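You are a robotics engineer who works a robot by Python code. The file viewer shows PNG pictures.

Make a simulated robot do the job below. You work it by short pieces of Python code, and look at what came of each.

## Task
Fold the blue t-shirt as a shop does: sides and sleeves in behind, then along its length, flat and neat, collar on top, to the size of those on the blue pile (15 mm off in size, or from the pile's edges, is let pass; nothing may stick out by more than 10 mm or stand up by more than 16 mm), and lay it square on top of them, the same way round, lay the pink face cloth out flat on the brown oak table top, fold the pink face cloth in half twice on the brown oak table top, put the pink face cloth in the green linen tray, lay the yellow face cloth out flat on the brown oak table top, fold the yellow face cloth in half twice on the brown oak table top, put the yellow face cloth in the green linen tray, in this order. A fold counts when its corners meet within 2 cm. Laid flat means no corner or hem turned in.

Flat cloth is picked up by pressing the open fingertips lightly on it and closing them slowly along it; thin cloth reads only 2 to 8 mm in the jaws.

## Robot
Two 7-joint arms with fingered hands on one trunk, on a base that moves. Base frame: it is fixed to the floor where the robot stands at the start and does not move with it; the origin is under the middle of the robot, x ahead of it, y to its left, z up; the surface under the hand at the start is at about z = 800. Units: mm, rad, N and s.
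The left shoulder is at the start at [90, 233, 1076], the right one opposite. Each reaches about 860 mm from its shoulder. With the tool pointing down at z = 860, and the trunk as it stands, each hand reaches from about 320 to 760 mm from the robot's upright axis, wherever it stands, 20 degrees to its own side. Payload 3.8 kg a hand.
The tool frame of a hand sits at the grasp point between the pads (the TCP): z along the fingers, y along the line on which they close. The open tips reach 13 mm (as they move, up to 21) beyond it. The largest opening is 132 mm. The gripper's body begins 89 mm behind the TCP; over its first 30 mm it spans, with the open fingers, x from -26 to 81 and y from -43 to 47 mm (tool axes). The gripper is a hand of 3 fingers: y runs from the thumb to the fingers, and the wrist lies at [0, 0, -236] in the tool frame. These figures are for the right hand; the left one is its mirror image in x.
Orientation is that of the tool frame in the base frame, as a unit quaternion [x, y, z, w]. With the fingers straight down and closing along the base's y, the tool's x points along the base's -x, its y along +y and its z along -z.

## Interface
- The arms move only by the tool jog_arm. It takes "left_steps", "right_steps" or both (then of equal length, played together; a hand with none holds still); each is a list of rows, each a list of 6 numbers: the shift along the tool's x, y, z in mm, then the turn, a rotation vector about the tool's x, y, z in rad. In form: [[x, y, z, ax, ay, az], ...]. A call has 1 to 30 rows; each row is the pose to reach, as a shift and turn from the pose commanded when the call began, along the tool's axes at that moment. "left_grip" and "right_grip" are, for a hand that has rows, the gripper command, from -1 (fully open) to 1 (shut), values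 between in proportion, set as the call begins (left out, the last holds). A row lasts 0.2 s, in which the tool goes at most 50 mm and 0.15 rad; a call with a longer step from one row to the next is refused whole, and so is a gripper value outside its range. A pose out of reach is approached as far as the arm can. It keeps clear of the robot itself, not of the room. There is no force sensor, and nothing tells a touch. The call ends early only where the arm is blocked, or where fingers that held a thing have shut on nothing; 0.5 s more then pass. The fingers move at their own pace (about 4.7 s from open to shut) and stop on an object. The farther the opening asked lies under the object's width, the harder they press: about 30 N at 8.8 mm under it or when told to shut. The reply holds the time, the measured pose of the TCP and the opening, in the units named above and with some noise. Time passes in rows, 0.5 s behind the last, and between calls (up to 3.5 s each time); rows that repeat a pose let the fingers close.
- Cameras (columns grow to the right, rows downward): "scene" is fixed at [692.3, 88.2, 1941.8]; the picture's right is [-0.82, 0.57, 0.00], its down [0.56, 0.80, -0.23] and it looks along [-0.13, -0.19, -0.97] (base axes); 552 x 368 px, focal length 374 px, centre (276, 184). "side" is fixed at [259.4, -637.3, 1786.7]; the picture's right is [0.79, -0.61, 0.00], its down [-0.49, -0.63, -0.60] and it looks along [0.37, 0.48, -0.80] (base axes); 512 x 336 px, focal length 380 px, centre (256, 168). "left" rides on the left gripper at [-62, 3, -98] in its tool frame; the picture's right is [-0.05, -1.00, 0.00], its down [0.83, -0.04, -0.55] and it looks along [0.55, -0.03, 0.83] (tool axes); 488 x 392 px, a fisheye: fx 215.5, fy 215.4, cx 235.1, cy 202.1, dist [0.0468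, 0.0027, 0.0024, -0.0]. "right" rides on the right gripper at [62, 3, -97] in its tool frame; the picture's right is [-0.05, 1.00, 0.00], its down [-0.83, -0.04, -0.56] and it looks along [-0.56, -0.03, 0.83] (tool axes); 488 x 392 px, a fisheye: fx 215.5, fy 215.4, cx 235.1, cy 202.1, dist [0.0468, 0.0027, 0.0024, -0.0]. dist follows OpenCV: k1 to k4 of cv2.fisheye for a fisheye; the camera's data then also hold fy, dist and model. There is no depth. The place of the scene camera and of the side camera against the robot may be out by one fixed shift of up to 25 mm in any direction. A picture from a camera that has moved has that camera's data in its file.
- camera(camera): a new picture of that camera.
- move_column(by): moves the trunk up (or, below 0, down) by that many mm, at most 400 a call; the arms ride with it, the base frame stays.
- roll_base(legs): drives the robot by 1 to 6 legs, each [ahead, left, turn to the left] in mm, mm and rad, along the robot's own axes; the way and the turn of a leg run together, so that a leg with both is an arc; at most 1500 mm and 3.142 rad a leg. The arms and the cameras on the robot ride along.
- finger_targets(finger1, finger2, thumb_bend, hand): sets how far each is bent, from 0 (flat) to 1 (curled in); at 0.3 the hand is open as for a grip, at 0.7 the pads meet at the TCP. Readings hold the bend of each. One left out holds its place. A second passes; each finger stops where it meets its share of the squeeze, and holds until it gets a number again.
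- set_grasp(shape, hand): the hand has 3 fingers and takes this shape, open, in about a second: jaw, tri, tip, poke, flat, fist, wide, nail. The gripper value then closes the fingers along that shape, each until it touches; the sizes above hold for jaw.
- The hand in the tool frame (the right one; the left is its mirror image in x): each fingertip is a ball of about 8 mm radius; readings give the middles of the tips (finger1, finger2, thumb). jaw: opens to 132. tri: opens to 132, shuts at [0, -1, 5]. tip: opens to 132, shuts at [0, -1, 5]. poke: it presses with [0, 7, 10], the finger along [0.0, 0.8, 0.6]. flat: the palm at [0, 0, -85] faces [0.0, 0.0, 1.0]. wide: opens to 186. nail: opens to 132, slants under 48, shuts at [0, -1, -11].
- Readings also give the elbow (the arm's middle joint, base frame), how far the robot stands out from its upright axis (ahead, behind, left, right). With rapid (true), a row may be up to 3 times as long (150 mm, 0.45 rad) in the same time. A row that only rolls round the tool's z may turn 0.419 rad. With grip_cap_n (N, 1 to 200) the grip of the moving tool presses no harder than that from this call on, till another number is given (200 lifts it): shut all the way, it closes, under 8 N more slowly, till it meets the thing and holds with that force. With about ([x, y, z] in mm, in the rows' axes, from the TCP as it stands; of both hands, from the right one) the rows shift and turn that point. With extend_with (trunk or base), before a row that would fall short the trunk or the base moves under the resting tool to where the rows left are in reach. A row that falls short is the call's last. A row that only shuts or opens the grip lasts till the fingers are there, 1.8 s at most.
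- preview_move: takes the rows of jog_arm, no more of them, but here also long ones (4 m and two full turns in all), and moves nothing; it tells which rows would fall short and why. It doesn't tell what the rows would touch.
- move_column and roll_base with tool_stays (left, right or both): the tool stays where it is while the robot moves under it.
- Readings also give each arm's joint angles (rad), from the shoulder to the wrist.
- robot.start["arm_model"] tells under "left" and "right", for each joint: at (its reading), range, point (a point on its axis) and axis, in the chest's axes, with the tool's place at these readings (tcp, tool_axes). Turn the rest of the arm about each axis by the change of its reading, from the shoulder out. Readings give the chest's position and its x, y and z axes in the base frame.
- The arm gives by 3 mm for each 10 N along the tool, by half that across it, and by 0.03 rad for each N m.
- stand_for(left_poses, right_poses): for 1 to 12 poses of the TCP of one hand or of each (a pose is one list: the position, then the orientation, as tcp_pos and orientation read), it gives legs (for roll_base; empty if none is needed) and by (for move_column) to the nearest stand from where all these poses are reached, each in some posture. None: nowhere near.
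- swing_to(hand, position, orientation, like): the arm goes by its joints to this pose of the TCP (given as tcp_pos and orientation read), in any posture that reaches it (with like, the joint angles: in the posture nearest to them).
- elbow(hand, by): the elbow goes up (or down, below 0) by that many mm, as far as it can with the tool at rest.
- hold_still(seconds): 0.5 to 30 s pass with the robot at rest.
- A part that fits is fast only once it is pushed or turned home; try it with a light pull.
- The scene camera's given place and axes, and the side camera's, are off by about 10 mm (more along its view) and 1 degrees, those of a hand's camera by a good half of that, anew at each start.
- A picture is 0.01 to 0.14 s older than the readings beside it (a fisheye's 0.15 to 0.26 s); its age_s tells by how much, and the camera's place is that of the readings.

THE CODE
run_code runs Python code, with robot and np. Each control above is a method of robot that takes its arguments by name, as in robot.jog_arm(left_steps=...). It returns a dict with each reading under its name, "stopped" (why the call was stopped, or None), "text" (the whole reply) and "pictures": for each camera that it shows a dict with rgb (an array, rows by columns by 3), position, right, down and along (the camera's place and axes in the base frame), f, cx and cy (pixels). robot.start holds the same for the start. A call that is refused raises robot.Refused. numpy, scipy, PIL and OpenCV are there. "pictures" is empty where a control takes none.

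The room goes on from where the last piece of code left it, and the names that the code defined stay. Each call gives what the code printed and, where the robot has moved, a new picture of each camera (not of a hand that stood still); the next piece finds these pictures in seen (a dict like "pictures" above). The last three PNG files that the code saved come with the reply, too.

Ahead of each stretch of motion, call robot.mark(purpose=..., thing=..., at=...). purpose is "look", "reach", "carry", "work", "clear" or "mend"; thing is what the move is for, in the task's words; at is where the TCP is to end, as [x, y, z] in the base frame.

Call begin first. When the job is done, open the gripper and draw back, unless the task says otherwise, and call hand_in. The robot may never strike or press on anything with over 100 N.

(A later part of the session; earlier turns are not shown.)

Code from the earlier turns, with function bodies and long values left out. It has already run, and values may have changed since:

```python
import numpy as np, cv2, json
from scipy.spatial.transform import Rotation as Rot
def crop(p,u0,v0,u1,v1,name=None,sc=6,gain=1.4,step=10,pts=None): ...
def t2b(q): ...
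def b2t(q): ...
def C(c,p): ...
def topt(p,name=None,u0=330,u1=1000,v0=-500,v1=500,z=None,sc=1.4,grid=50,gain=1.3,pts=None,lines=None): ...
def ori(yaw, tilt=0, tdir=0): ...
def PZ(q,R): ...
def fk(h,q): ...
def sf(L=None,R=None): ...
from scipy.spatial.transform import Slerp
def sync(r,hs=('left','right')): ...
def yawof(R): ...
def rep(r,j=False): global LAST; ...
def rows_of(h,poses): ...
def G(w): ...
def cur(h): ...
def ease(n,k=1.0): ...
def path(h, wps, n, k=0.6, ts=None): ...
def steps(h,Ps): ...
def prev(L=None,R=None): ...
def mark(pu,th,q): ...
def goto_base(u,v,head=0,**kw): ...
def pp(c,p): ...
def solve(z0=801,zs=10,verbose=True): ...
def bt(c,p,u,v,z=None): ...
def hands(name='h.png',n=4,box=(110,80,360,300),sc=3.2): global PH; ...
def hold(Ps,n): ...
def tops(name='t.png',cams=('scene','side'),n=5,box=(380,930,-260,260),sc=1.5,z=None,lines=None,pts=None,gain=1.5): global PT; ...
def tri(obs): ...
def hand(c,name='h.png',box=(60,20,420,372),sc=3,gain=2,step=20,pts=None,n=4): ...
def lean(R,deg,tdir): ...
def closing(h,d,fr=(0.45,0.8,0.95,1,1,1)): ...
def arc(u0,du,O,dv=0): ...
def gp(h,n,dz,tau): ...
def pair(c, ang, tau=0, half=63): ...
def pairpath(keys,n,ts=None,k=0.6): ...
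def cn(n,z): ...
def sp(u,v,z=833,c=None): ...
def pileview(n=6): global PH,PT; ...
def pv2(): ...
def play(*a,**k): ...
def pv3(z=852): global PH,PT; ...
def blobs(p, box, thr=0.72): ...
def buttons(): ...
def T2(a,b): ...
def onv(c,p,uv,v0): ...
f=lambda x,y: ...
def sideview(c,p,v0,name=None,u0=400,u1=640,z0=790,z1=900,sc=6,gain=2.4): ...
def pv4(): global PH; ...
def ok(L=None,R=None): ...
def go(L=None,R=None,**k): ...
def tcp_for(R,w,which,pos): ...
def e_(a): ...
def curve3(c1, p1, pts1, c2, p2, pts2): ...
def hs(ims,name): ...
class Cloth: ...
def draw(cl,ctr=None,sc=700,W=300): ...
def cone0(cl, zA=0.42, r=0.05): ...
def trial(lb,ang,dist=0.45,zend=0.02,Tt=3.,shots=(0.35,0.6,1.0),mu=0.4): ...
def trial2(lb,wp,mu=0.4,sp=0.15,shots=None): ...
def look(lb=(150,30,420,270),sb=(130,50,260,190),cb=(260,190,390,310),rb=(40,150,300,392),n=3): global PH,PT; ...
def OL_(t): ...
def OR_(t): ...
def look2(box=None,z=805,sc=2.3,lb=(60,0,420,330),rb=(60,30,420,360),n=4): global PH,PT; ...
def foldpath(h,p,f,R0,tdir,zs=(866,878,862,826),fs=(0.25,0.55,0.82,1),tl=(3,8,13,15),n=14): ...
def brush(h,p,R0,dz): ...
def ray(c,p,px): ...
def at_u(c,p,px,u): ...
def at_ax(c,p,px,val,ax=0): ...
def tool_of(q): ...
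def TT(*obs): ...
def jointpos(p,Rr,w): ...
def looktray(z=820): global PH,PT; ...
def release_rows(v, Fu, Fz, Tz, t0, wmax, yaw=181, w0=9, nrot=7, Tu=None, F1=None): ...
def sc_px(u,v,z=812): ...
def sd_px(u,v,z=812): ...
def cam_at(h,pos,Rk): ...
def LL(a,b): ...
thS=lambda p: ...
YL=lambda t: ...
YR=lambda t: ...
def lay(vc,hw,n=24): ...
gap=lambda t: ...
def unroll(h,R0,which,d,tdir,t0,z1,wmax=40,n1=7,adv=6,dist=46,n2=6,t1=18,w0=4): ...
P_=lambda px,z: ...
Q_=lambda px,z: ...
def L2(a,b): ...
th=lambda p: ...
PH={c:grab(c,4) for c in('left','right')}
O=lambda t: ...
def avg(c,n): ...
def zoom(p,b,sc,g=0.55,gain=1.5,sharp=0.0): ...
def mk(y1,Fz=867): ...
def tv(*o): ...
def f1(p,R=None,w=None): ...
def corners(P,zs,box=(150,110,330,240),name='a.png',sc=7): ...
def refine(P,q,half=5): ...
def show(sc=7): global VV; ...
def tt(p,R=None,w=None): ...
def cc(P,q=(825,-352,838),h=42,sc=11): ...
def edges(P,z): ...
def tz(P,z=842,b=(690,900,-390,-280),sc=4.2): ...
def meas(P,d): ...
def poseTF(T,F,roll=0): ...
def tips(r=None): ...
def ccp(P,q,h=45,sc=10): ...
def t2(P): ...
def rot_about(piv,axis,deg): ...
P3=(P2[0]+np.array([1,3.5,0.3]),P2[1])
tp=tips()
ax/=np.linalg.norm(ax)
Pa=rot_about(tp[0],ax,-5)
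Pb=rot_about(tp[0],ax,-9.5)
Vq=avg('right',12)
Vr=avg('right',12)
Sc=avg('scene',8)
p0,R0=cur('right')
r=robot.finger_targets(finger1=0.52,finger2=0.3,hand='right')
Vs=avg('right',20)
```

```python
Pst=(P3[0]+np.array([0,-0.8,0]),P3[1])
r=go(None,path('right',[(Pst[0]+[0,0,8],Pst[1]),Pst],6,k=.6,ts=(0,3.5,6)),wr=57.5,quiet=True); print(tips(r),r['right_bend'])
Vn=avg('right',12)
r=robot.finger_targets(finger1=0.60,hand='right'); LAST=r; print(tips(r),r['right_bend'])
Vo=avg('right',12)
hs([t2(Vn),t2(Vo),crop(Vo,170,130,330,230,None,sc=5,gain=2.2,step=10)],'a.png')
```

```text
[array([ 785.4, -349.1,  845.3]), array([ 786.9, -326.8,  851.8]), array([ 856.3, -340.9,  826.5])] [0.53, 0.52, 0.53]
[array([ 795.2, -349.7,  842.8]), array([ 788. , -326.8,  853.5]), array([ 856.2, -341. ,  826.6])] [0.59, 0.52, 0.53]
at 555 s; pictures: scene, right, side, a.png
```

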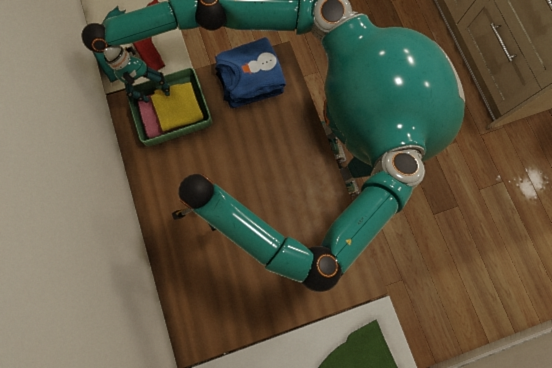

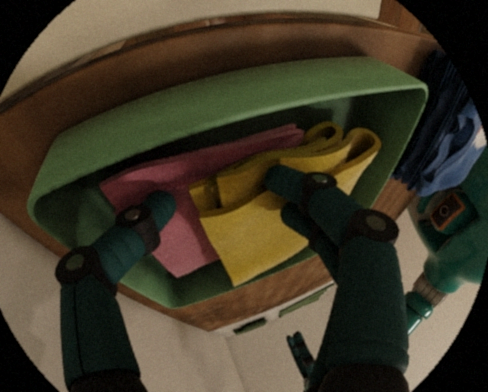

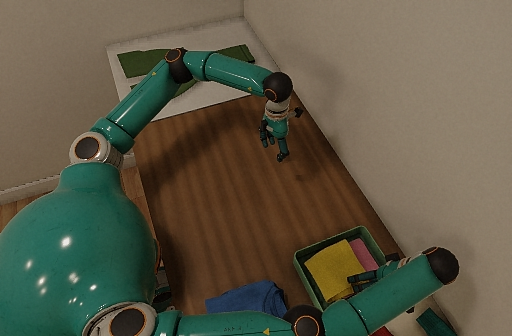

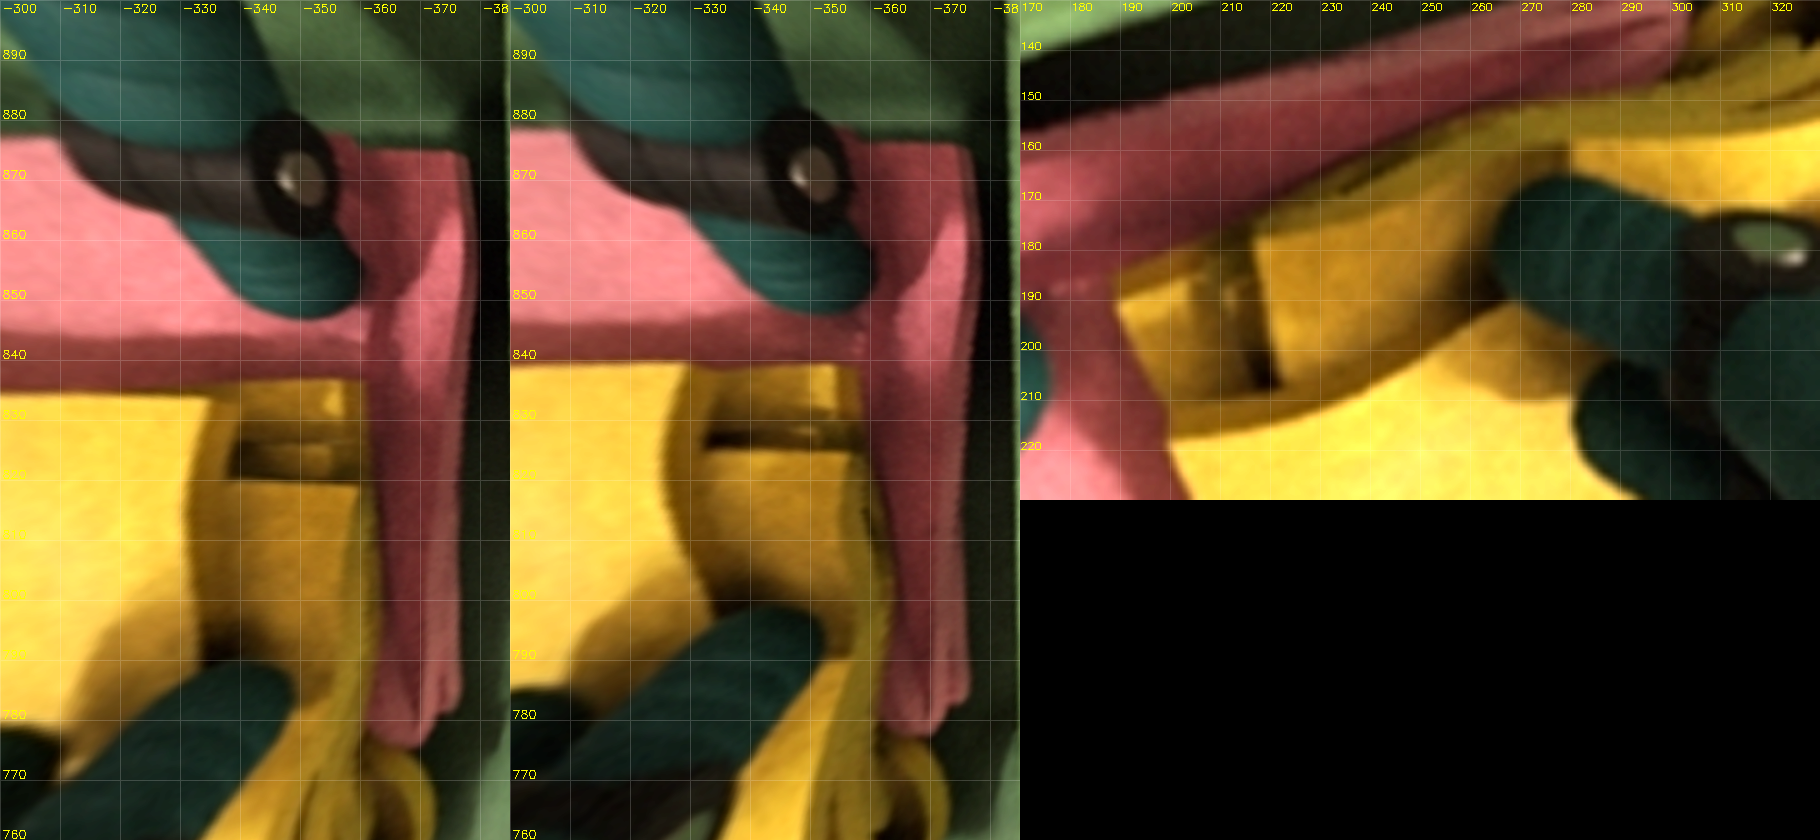

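```python
tp=tips(); ax=tp[2]-tp[0]; ax/=np.linalg.norm(ax)
Ps=[rot_about(tp[0],ax,-a) for a in(5,11,16,18)]
r=go(None,Ps,quiet=True); print(tips(r))
Vq=avg('right',12)
r=robot.finger_targets(finger2=0.34,hand='right'); LAST=r; print(tips(r),r['right_bend'])
Vr=avg('right',12)
hs([t2(Vq),t2(Vr),crop(Vr,170,120,400,280,None,sc=3.7,gain=2.2,step=10)],'a.png')
```

```text
[array([ 796.9, -349. ,  841.7]), array([ 786.5, -324.8,  846. ]), array([ 856.9, -340.6,  826.5])]
[array([ 796.8, -349.5,  841.5]), array([ 764.7, -324.6,  851. ]), array([ 856.8, -341.1,  826.2])] [0.6, 0.39, 0.53]
at 557 s; pictures: scene, right, side, a.png
```

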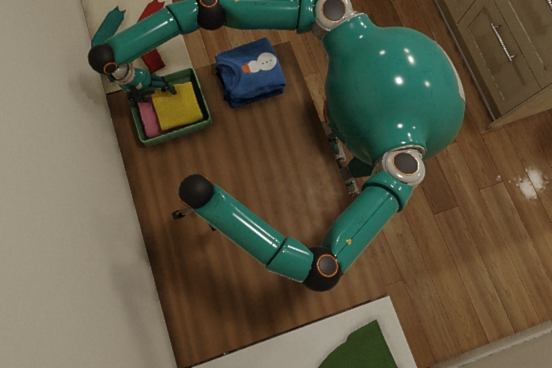

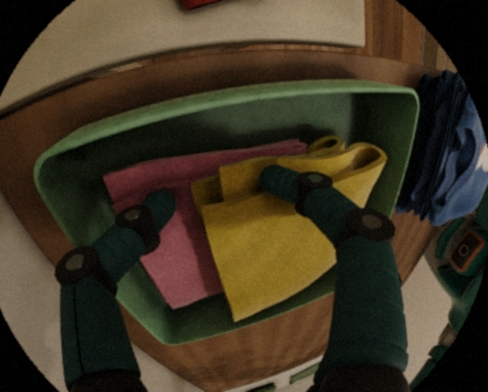

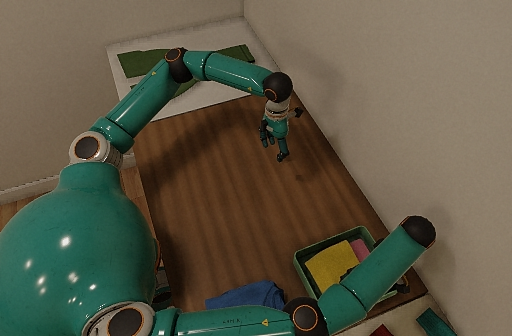

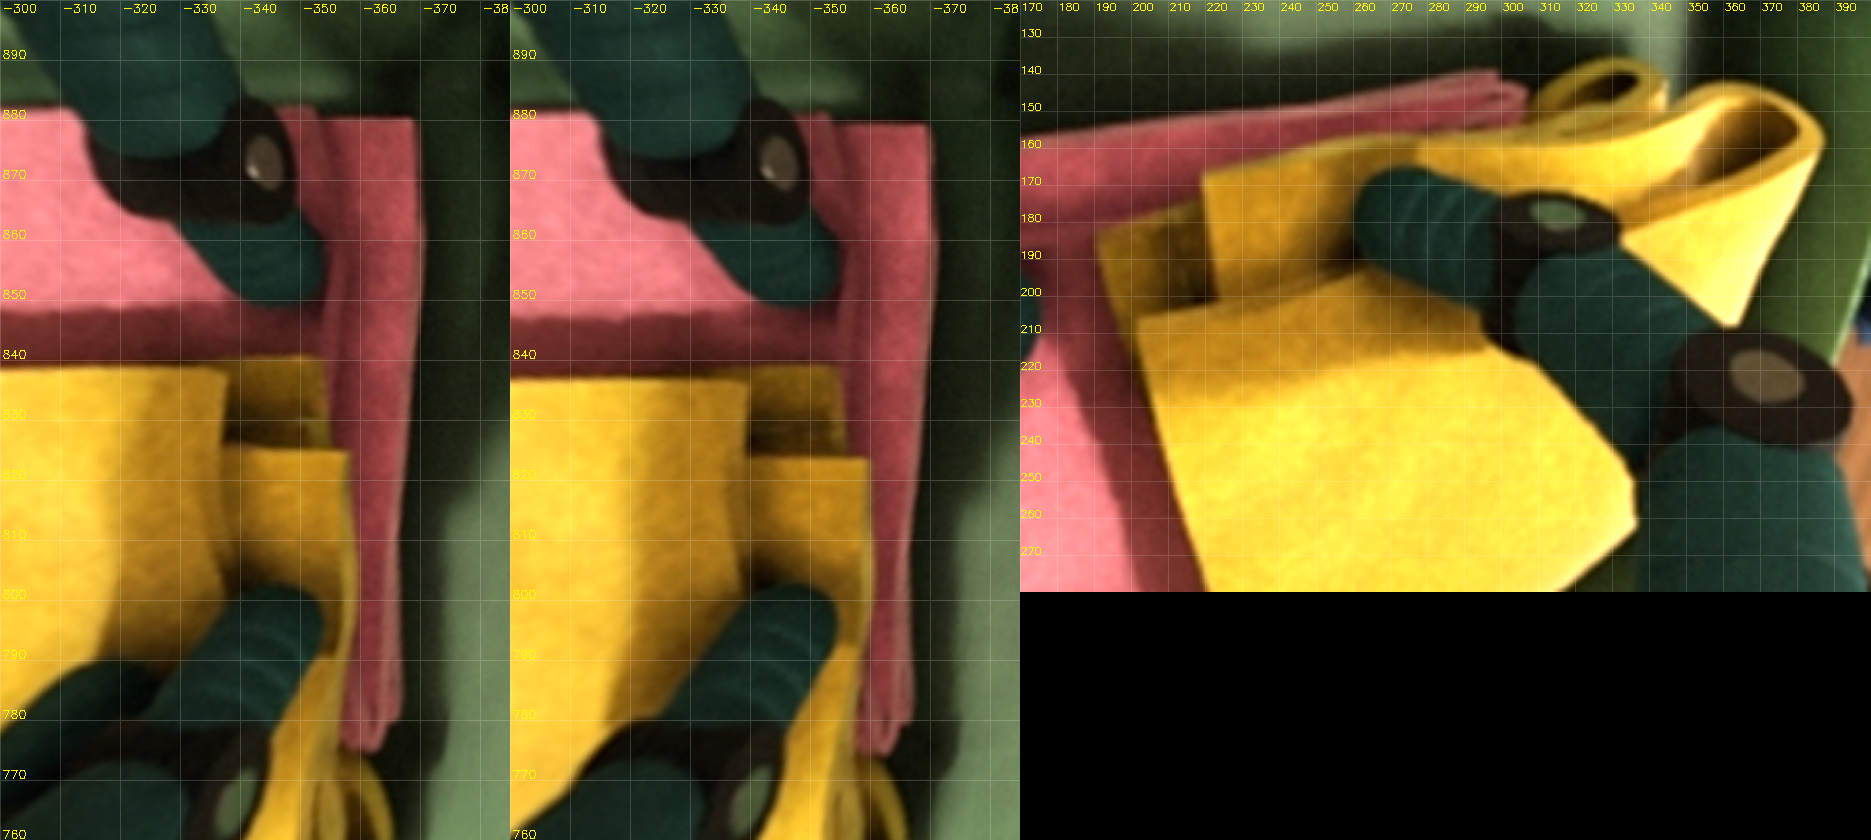

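```python
p0,R0=cur('right')
r=go(None,[(p0+[0,0,6],R0),(p0+[-2,0,16],R0),(p0+[-4,0,22],R0)],quiet=True)
Vs=avg('right',20)
hs([t2(Vs),crop(Vs,100,125,260,205,None,sc=8.4,gain=2.4,step=10)],'a.png')
crop(Vs,100,120,400,330,'h.png',sc=4.5,gain=2.2,step=20);
```

```text
at 558 s; pictures: scene, right, side, a.png, h.png
```

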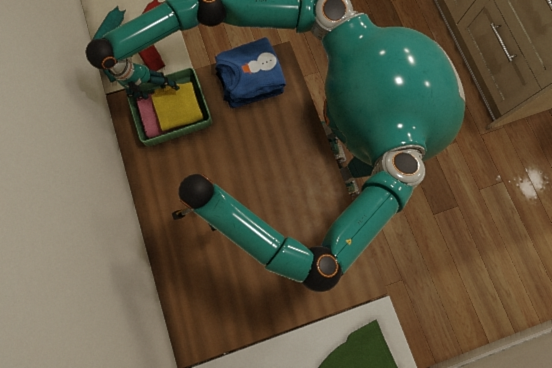

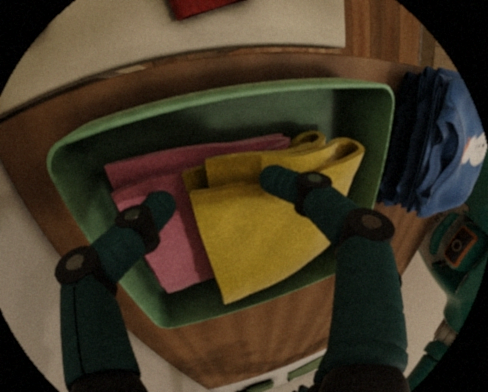

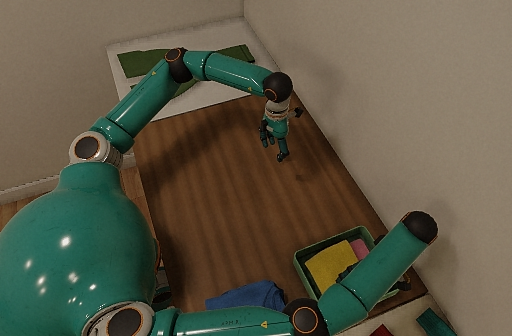

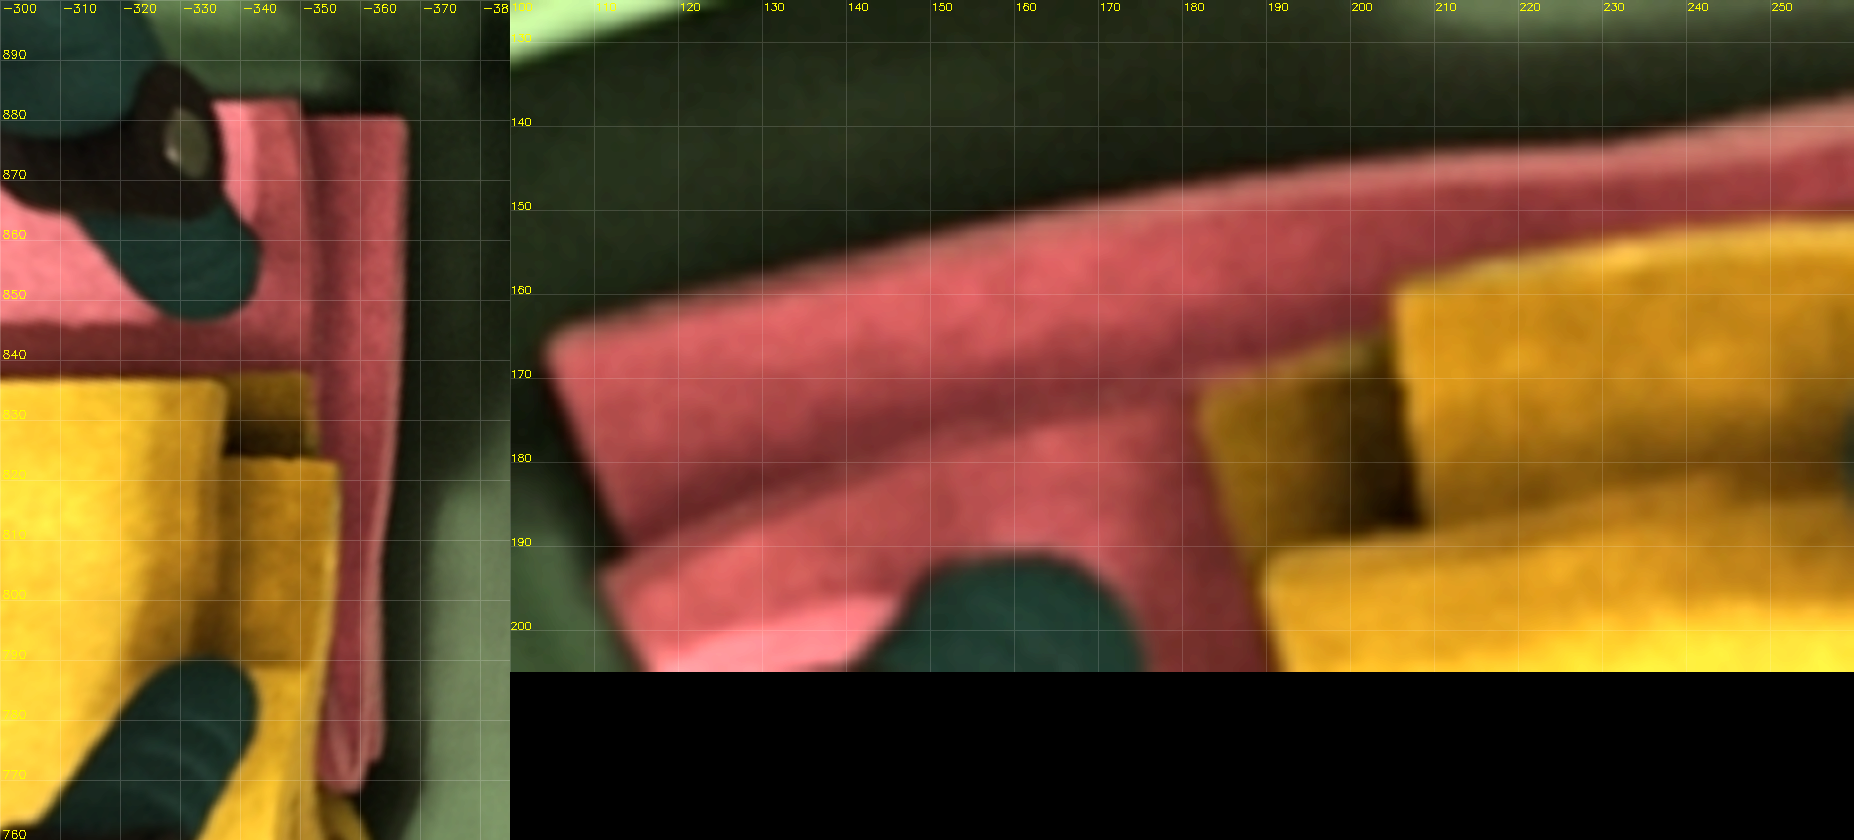

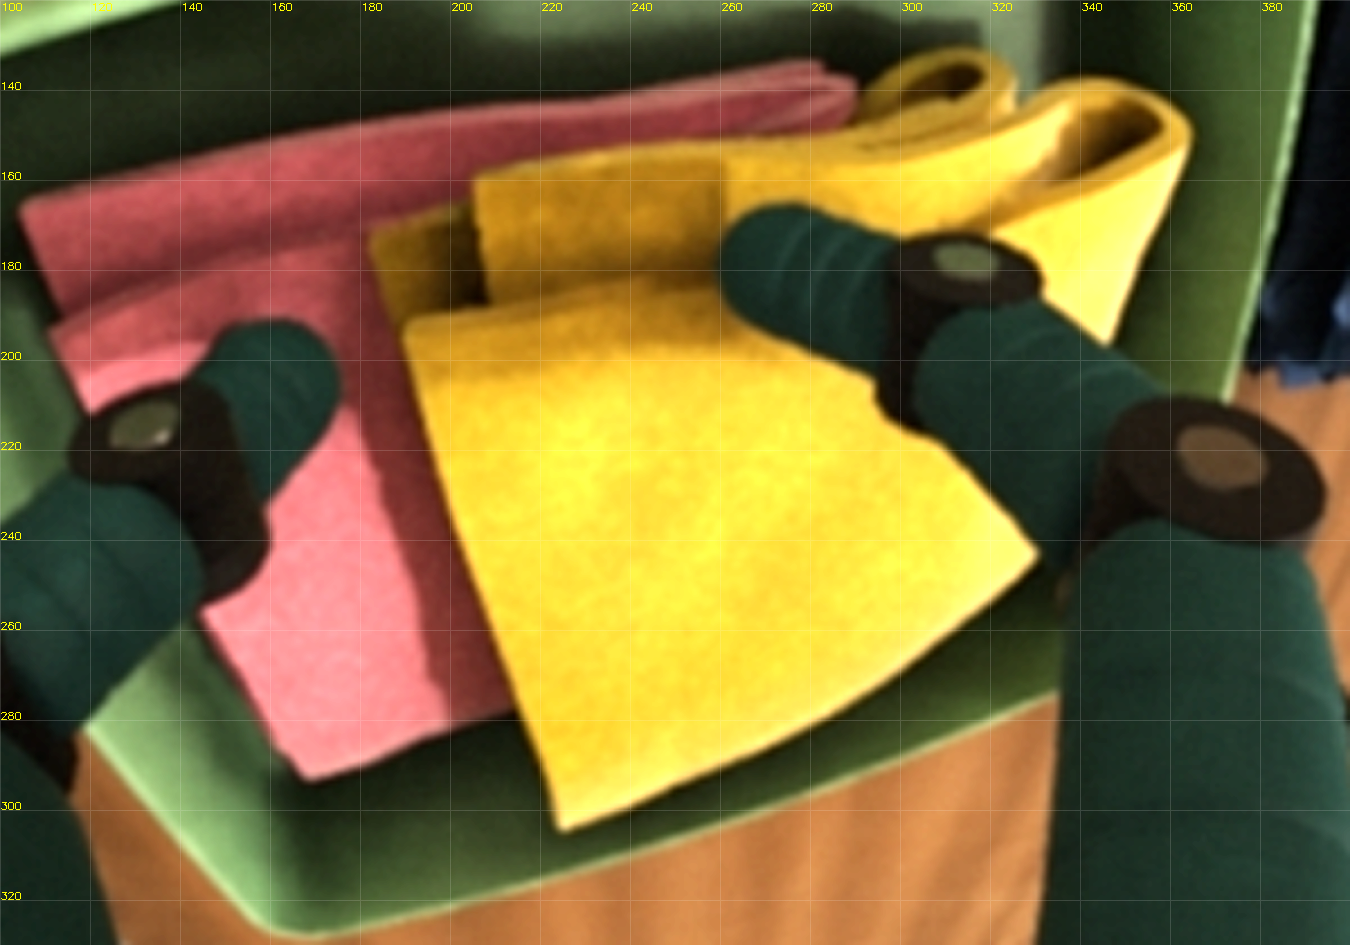

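```python
q=meas(Vs,{'A':((205,160),835.6),'B':((189.5,193.5),840.6),'C':((182,172.5),824.4),'D':((199,167.5),829.7),'pA':((104.5,166.5),817),'pB':((111,195),825)})
for z in(830,840,850): print(bt('right',Vs,224.5,304.5,z).round(0),bt('right',Vs,331,243,z).round(0))
PH['left']=avg('left',10); PT={c:avg(c,8) for c in('scene','side')}
hs([topt(C(c,PT[c]),None,660,950,-430,-160,z=835,sc=3.0,grid=20,gain=1.35) for c in('scene','side')],'t.png')
hs([zoom(PH['left'],(400,90,488,270),5,gain=1.5),zoom(PT['side'],(290,220,380,310),10,gain=1.3)],'a.png')
```

```text
A [ 823.1 -355.6  835.6] {'B': (21.4, 21.9), 'C': (18.0, 21.2), 'D': (7.6, 9.7)}
B [ 836.4 -338.9  840.6] {'C': (7.4, 17.8), 'D': (13.8, 17.6)}
C [ 838.3 -346.   824.4] {'D': (11.6, 12.8)}
D [ 827.1 -349.1  829.7] {}
pA [ 888.2 -360.8  817. ] {'pB': (17.5, 19.3)}
pB [ 888.5 -343.3  825. ] {}
[ 834. -186.  830.] [ 709. -235.  830.]
[ 834. -204.  840.] [ 719. -249.  840.]
[ 833. -221.  850.] [ 729. -263.  850.]
at 558 s; pictures: t.png, a.png
```

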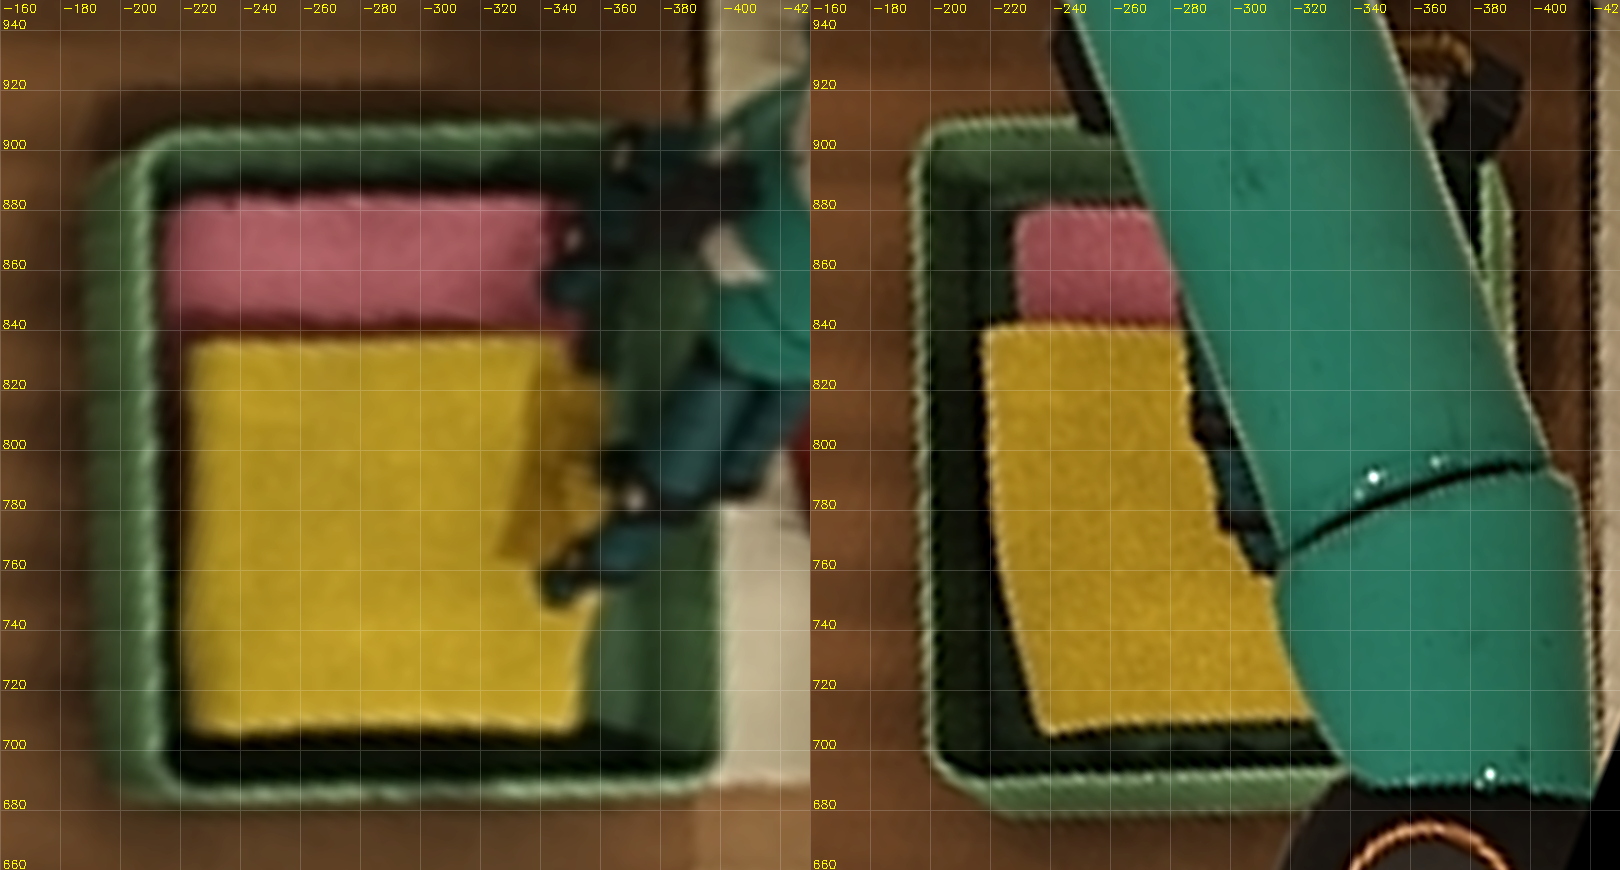

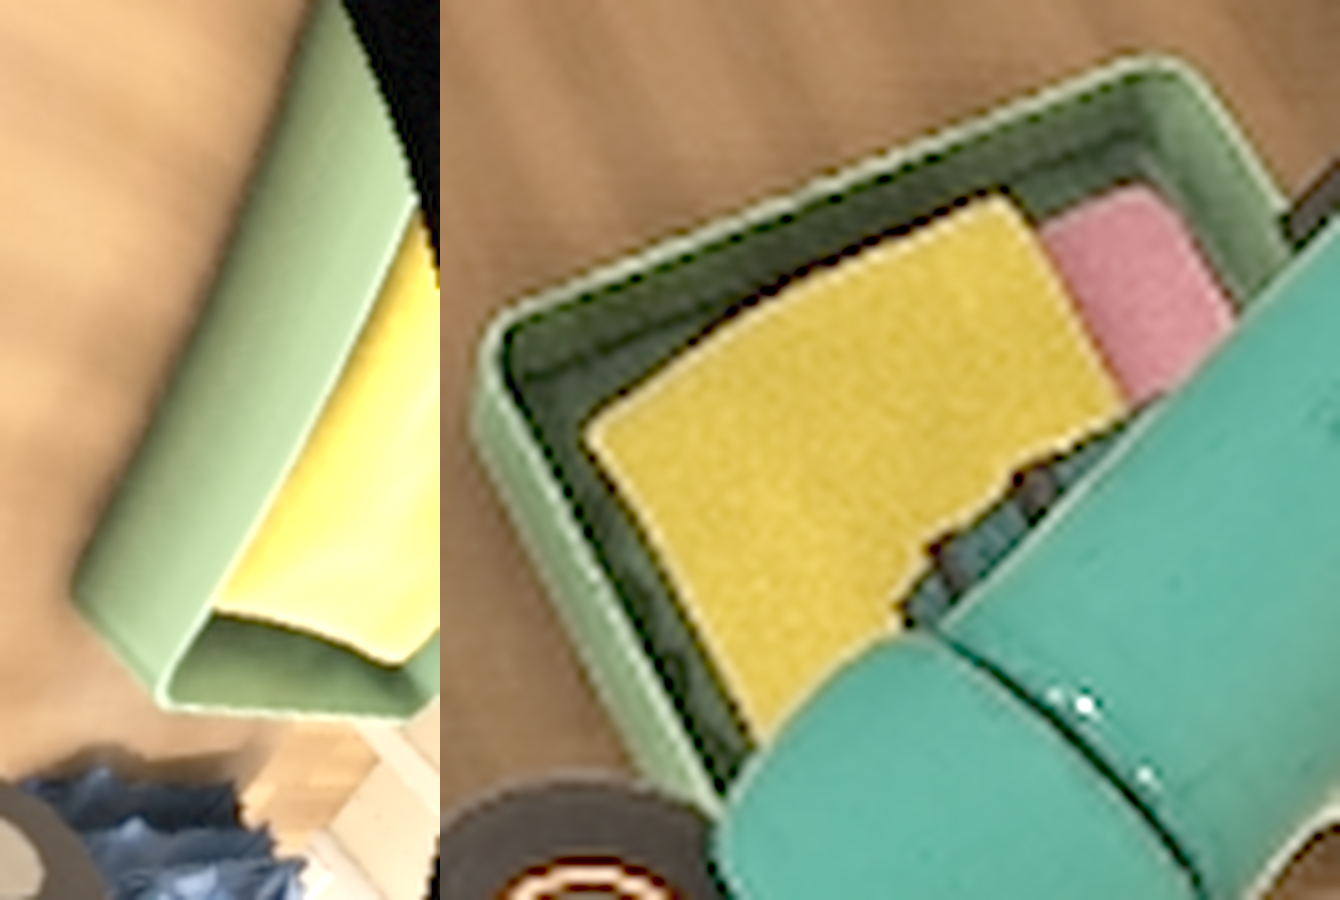

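```python
P5,w5=poseTF((812,-351.5,840.8),(835.3,-242,855.5),10); print(w5,[(P5[0]+b2t(P5[1].apply(o))).round(1) for o in([12,w5/2+8,5],[-12,w5/2+8,5],[0,-w5/2-9,4])])
R=path('right',[(P5[0]+[0,-12,34],None if 0 else Slerp([0,1],Rot.concatenate([cur('right')[1],P5[1]]))(0.55)),(P5[0]+[0,0,16],P5[1])],17,k=.4,ts=(0,9,17))
print(steps('right',R))
for p,qq in R[::3]: print([(p+b2t(qq.apply(o))).round(0) for o in([12,55,5],[-12,55,5],[0,-56,4])])
mark('mend','yellow face cloth corners',P5[0])
r=go(None,R,wr=w5); print(tips(r),r['right_bend'])
Vt=avg('right',16)
def t3(P,z=838): return topt(C('right',P),None,740,900,-385,-200,z=z,sc=5,grid=10,gain=1.7)
hs([t3(Vt),ccp(Vt,q,h=40,sc=10)],'a.png')
```

```text
95.91248823757273 [array([ 824. , -239.2,  852.5]), array([ 847. , -244.6,  856.6]), array([ 812. , -351.5,  840.8])]
(np.float64(5.190512689193994), 0.1500311497332376)
[array([ 763., -342.,  874.]), array([ 766., -318.,  874.]), array([ 872., -342.,  847.])]
[array([ 765., -319.,  882.]), array([ 774., -296.,  882.]), array([ 871., -346.,  859.])]
[array([ 774., -287.,  888.]), array([ 790., -269.,  889.]), array([ 863., -351.,  870.])]
[array([ 790., -260.,  887.]), array([ 812., -250.,  889.]), array([ 845., -356.,  874.])]
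[array([ 808., -245.,  879.]), array([ 831., -244.,  883.]), array([ 828., -354.,  868.])]
[array([ 820., -241.,  871.]), array([ 844., -245.,  875.]), array([ 815., -352.,  860.])]
step right (np.float64(5.190512689193994), 0.1500311497332376)
left uvz [747.6  74.  930.1] err [ 0.1 -0.2 -0.1] rot err 0.000 yaw 95.2 w 47.3 tips y [ 32.6  32.4 -33.2] z [4.2 4.5 3.9]
right uvz [ 822.6 -297.2  867.8] err [-0.4 -0.6 -0.3] rot err 0.002 yaw 78.0 w 93.9 tips y [ 55.7  57.2 -57.6] z [4.7 5.5 4.1]
t 561.6 base [185.1 -84.5] head -0.0 chest [ 239.7  -81.9 1013.6]
[array([ 823.3, -240. ,  868.3]), array([ 847.9, -244.2,  872.1]), array([ 811.5, -352.7,  856.3])] [0.41, 0.41, 0.42]
at 562 s; pictures: scene, right, side, a.png
```

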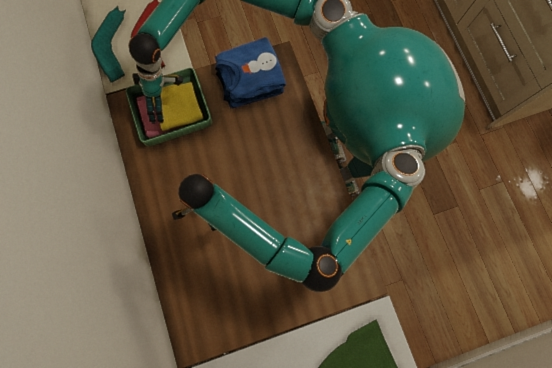

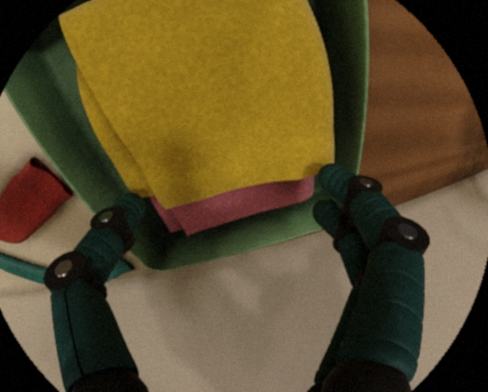

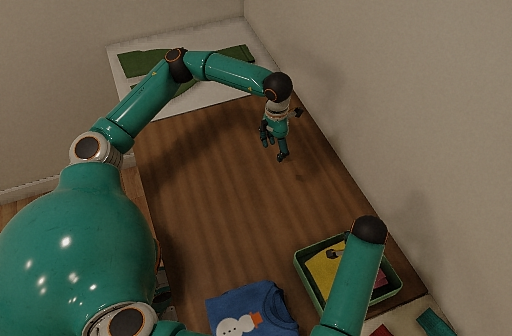

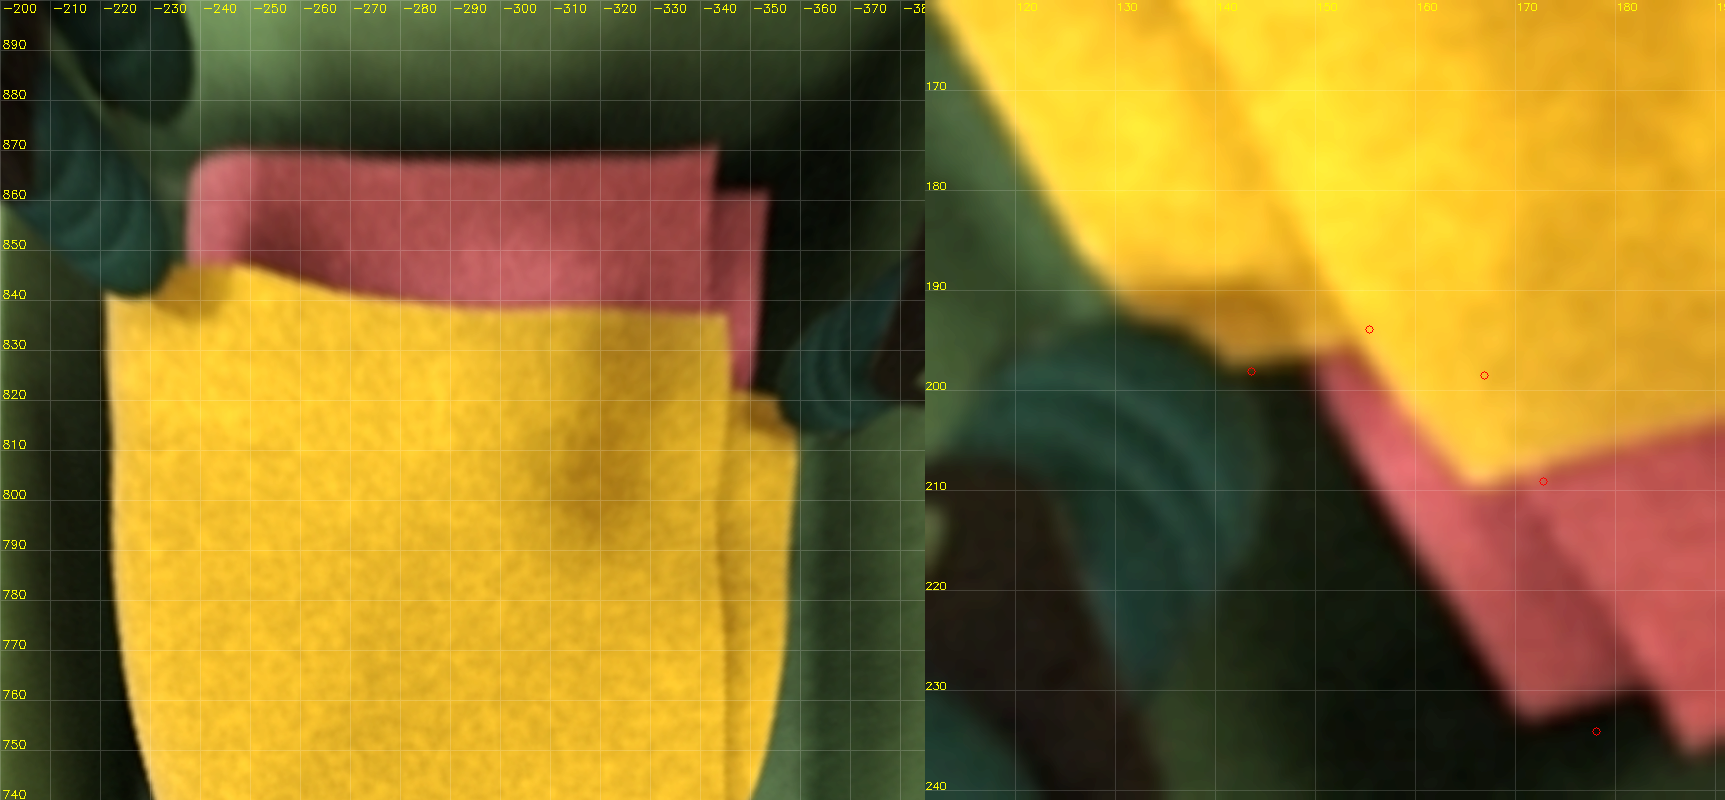

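```python
print(P5,w5)
P=avg('right',4)
from PIL import Image
Image.fromarray(np.clip(P['rgb'],0,255).astype(np.uint8)).resize((976,784),Image.LANCZOS).save('r.png')
```

```text
(array([ 823. , -296.6,  852.1]), Rotation.from_matrix(array([[-0.9,  0.5,  0.2],
                            [ 0.5,  0.9,  0. ],
                            [-0.2,  0.1, -1. ]]))) 95.91248823757273
at 562 s; pictures: r.png
```

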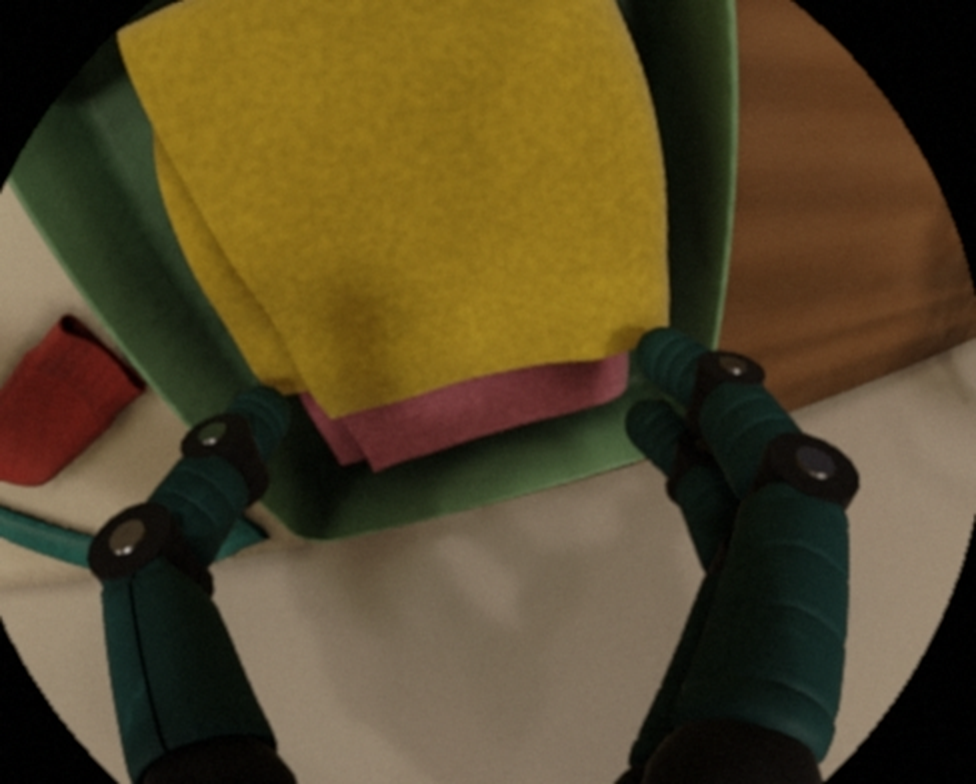

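```python
hs([t3(P,838)],'a.png')
hs([zoom(P,(100,160,220,260),9,sharp=0.6)],'b.png')
print(tips()); print({k:LAST[k] for k in LAST if k.startswith('right')})
```

```text
[array([ 823.3, -240. ,  868.3]), array([ 847.9, -244.2,  872.1]), array([ 811.5, -352.7,  856.3])]
{'right_tcp_pos': [709.7, -511.2, 867.8], 'right_orientation': [0.245, 0.963, 0.042, 0.099], 'right_grip_width': 93.9, 'right_shape': 'jaw', 'right_bend': [0.41, 0.41, 0.42], 'right_fingertips': [[12.2, 55.7, 4.7], [-13.0, 57.2, 5.5], [0.0, -57.6, 4.1]], 'right_joint angles': [2.042, 1.187, -1.232, 1.489, 1.621, -1.475, -0.572], 'right_elbow': [387.0, -636.0, 1063.1], "right joints allow a turn about the tool's z of": [3.491, -2.443]}
at 562 s; pictures: a.png, b.png
```

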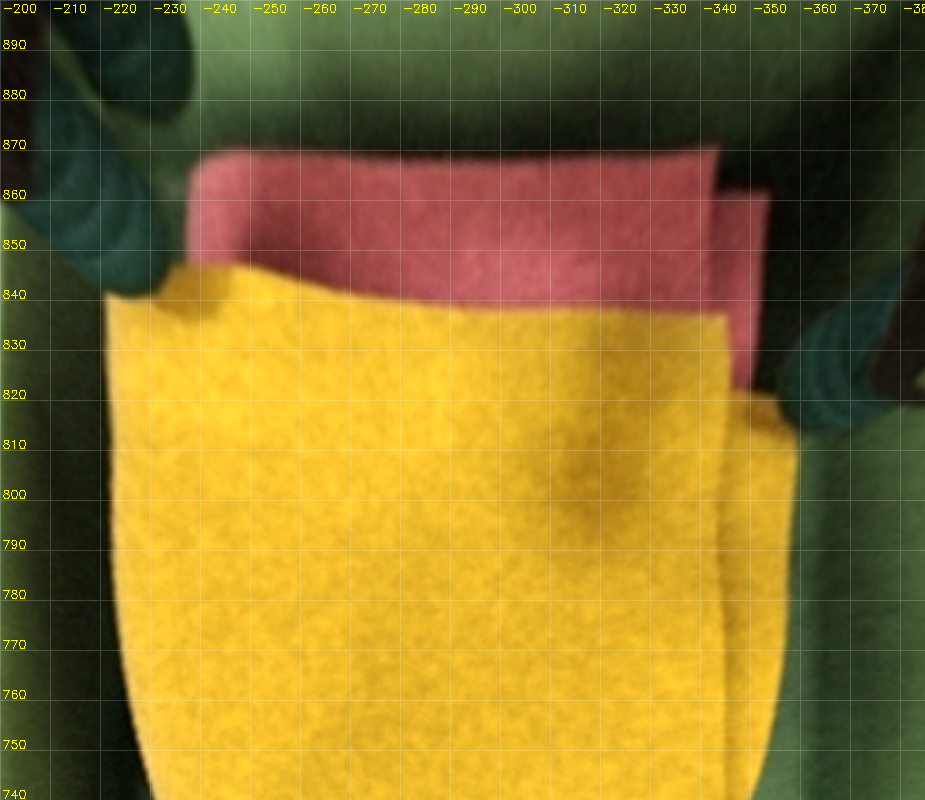

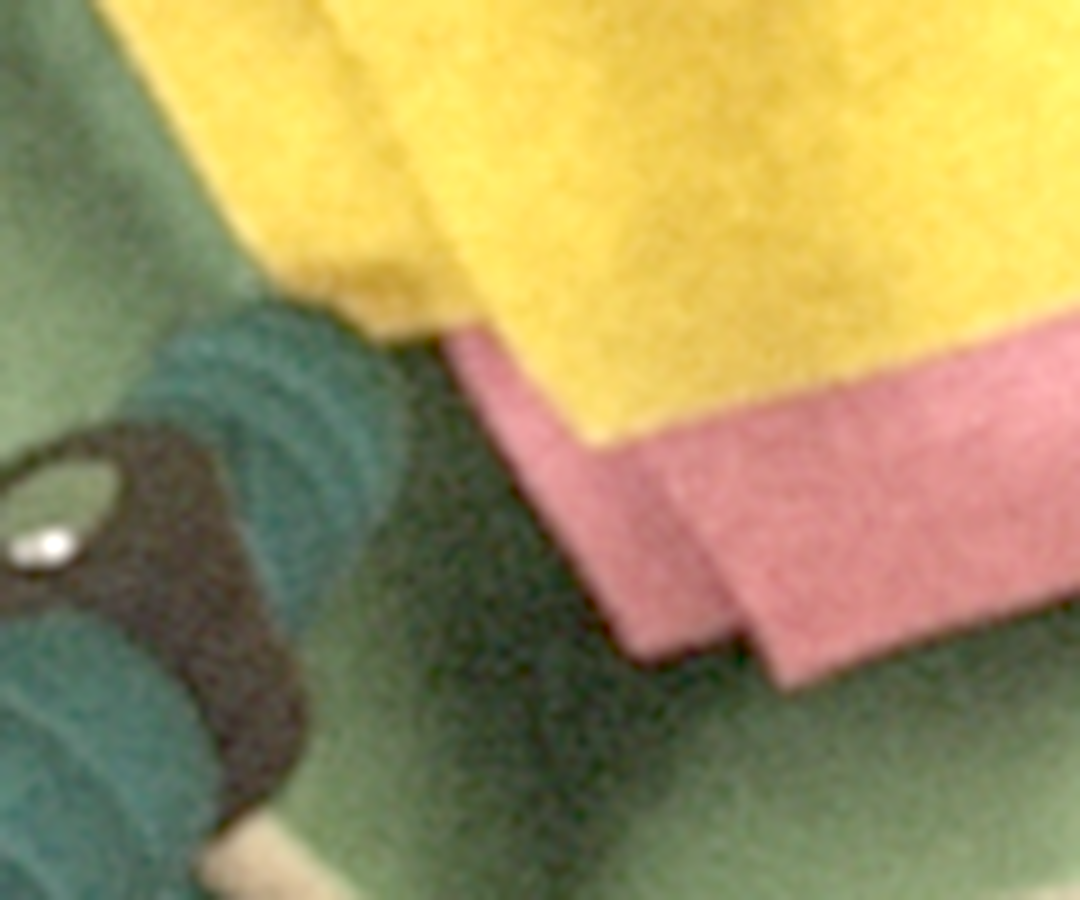

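```python
P6,w6=poseTF((812,-353.5,840.8),(835.3,-244,855.5),10)
print(P6[0],w6)
mark('mend','yellow face cloth: pin the lower corner and smooth the top layer onto it',P6[0])
r=go(R=path('right',[P6],5))
print(tips())
P=avg('right',4)
hs([zoom(P,(40,0,380,280),3,gain=1.4)],'a.png')
hs([t3(P,838)],'b.png')
```

```text
[ 823.  -298.6  852.1] 95.91248823757273
left uvz [747.6  74.  930.1] err [ 0.1 -0.2 -0.1] rot err 0.002 yaw 95.2 w 47.3 tips y [ 32.6  32.4 -33.2] z [4.2 4.5 3.9]
right uvz [ 823. -299.  852.] err [ 0.  -0.3 -0.1] rot err 0.004 yaw 78.1 w 93.9 tips y [ 55.7  57.2 -57.6] z [4.7 5.5 4.1]
t 563.1 base [185.1 -84.5] head -0.0 chest [ 239.7  -82.  1013.6]
[array([ 823.5, -241.8,  852.6]), array([ 848.2, -245.9,  856.3]), array([ 812.1, -354.5,  840.4])]
at 563 s; pictures: scene, right, side, a.png, b.png
```

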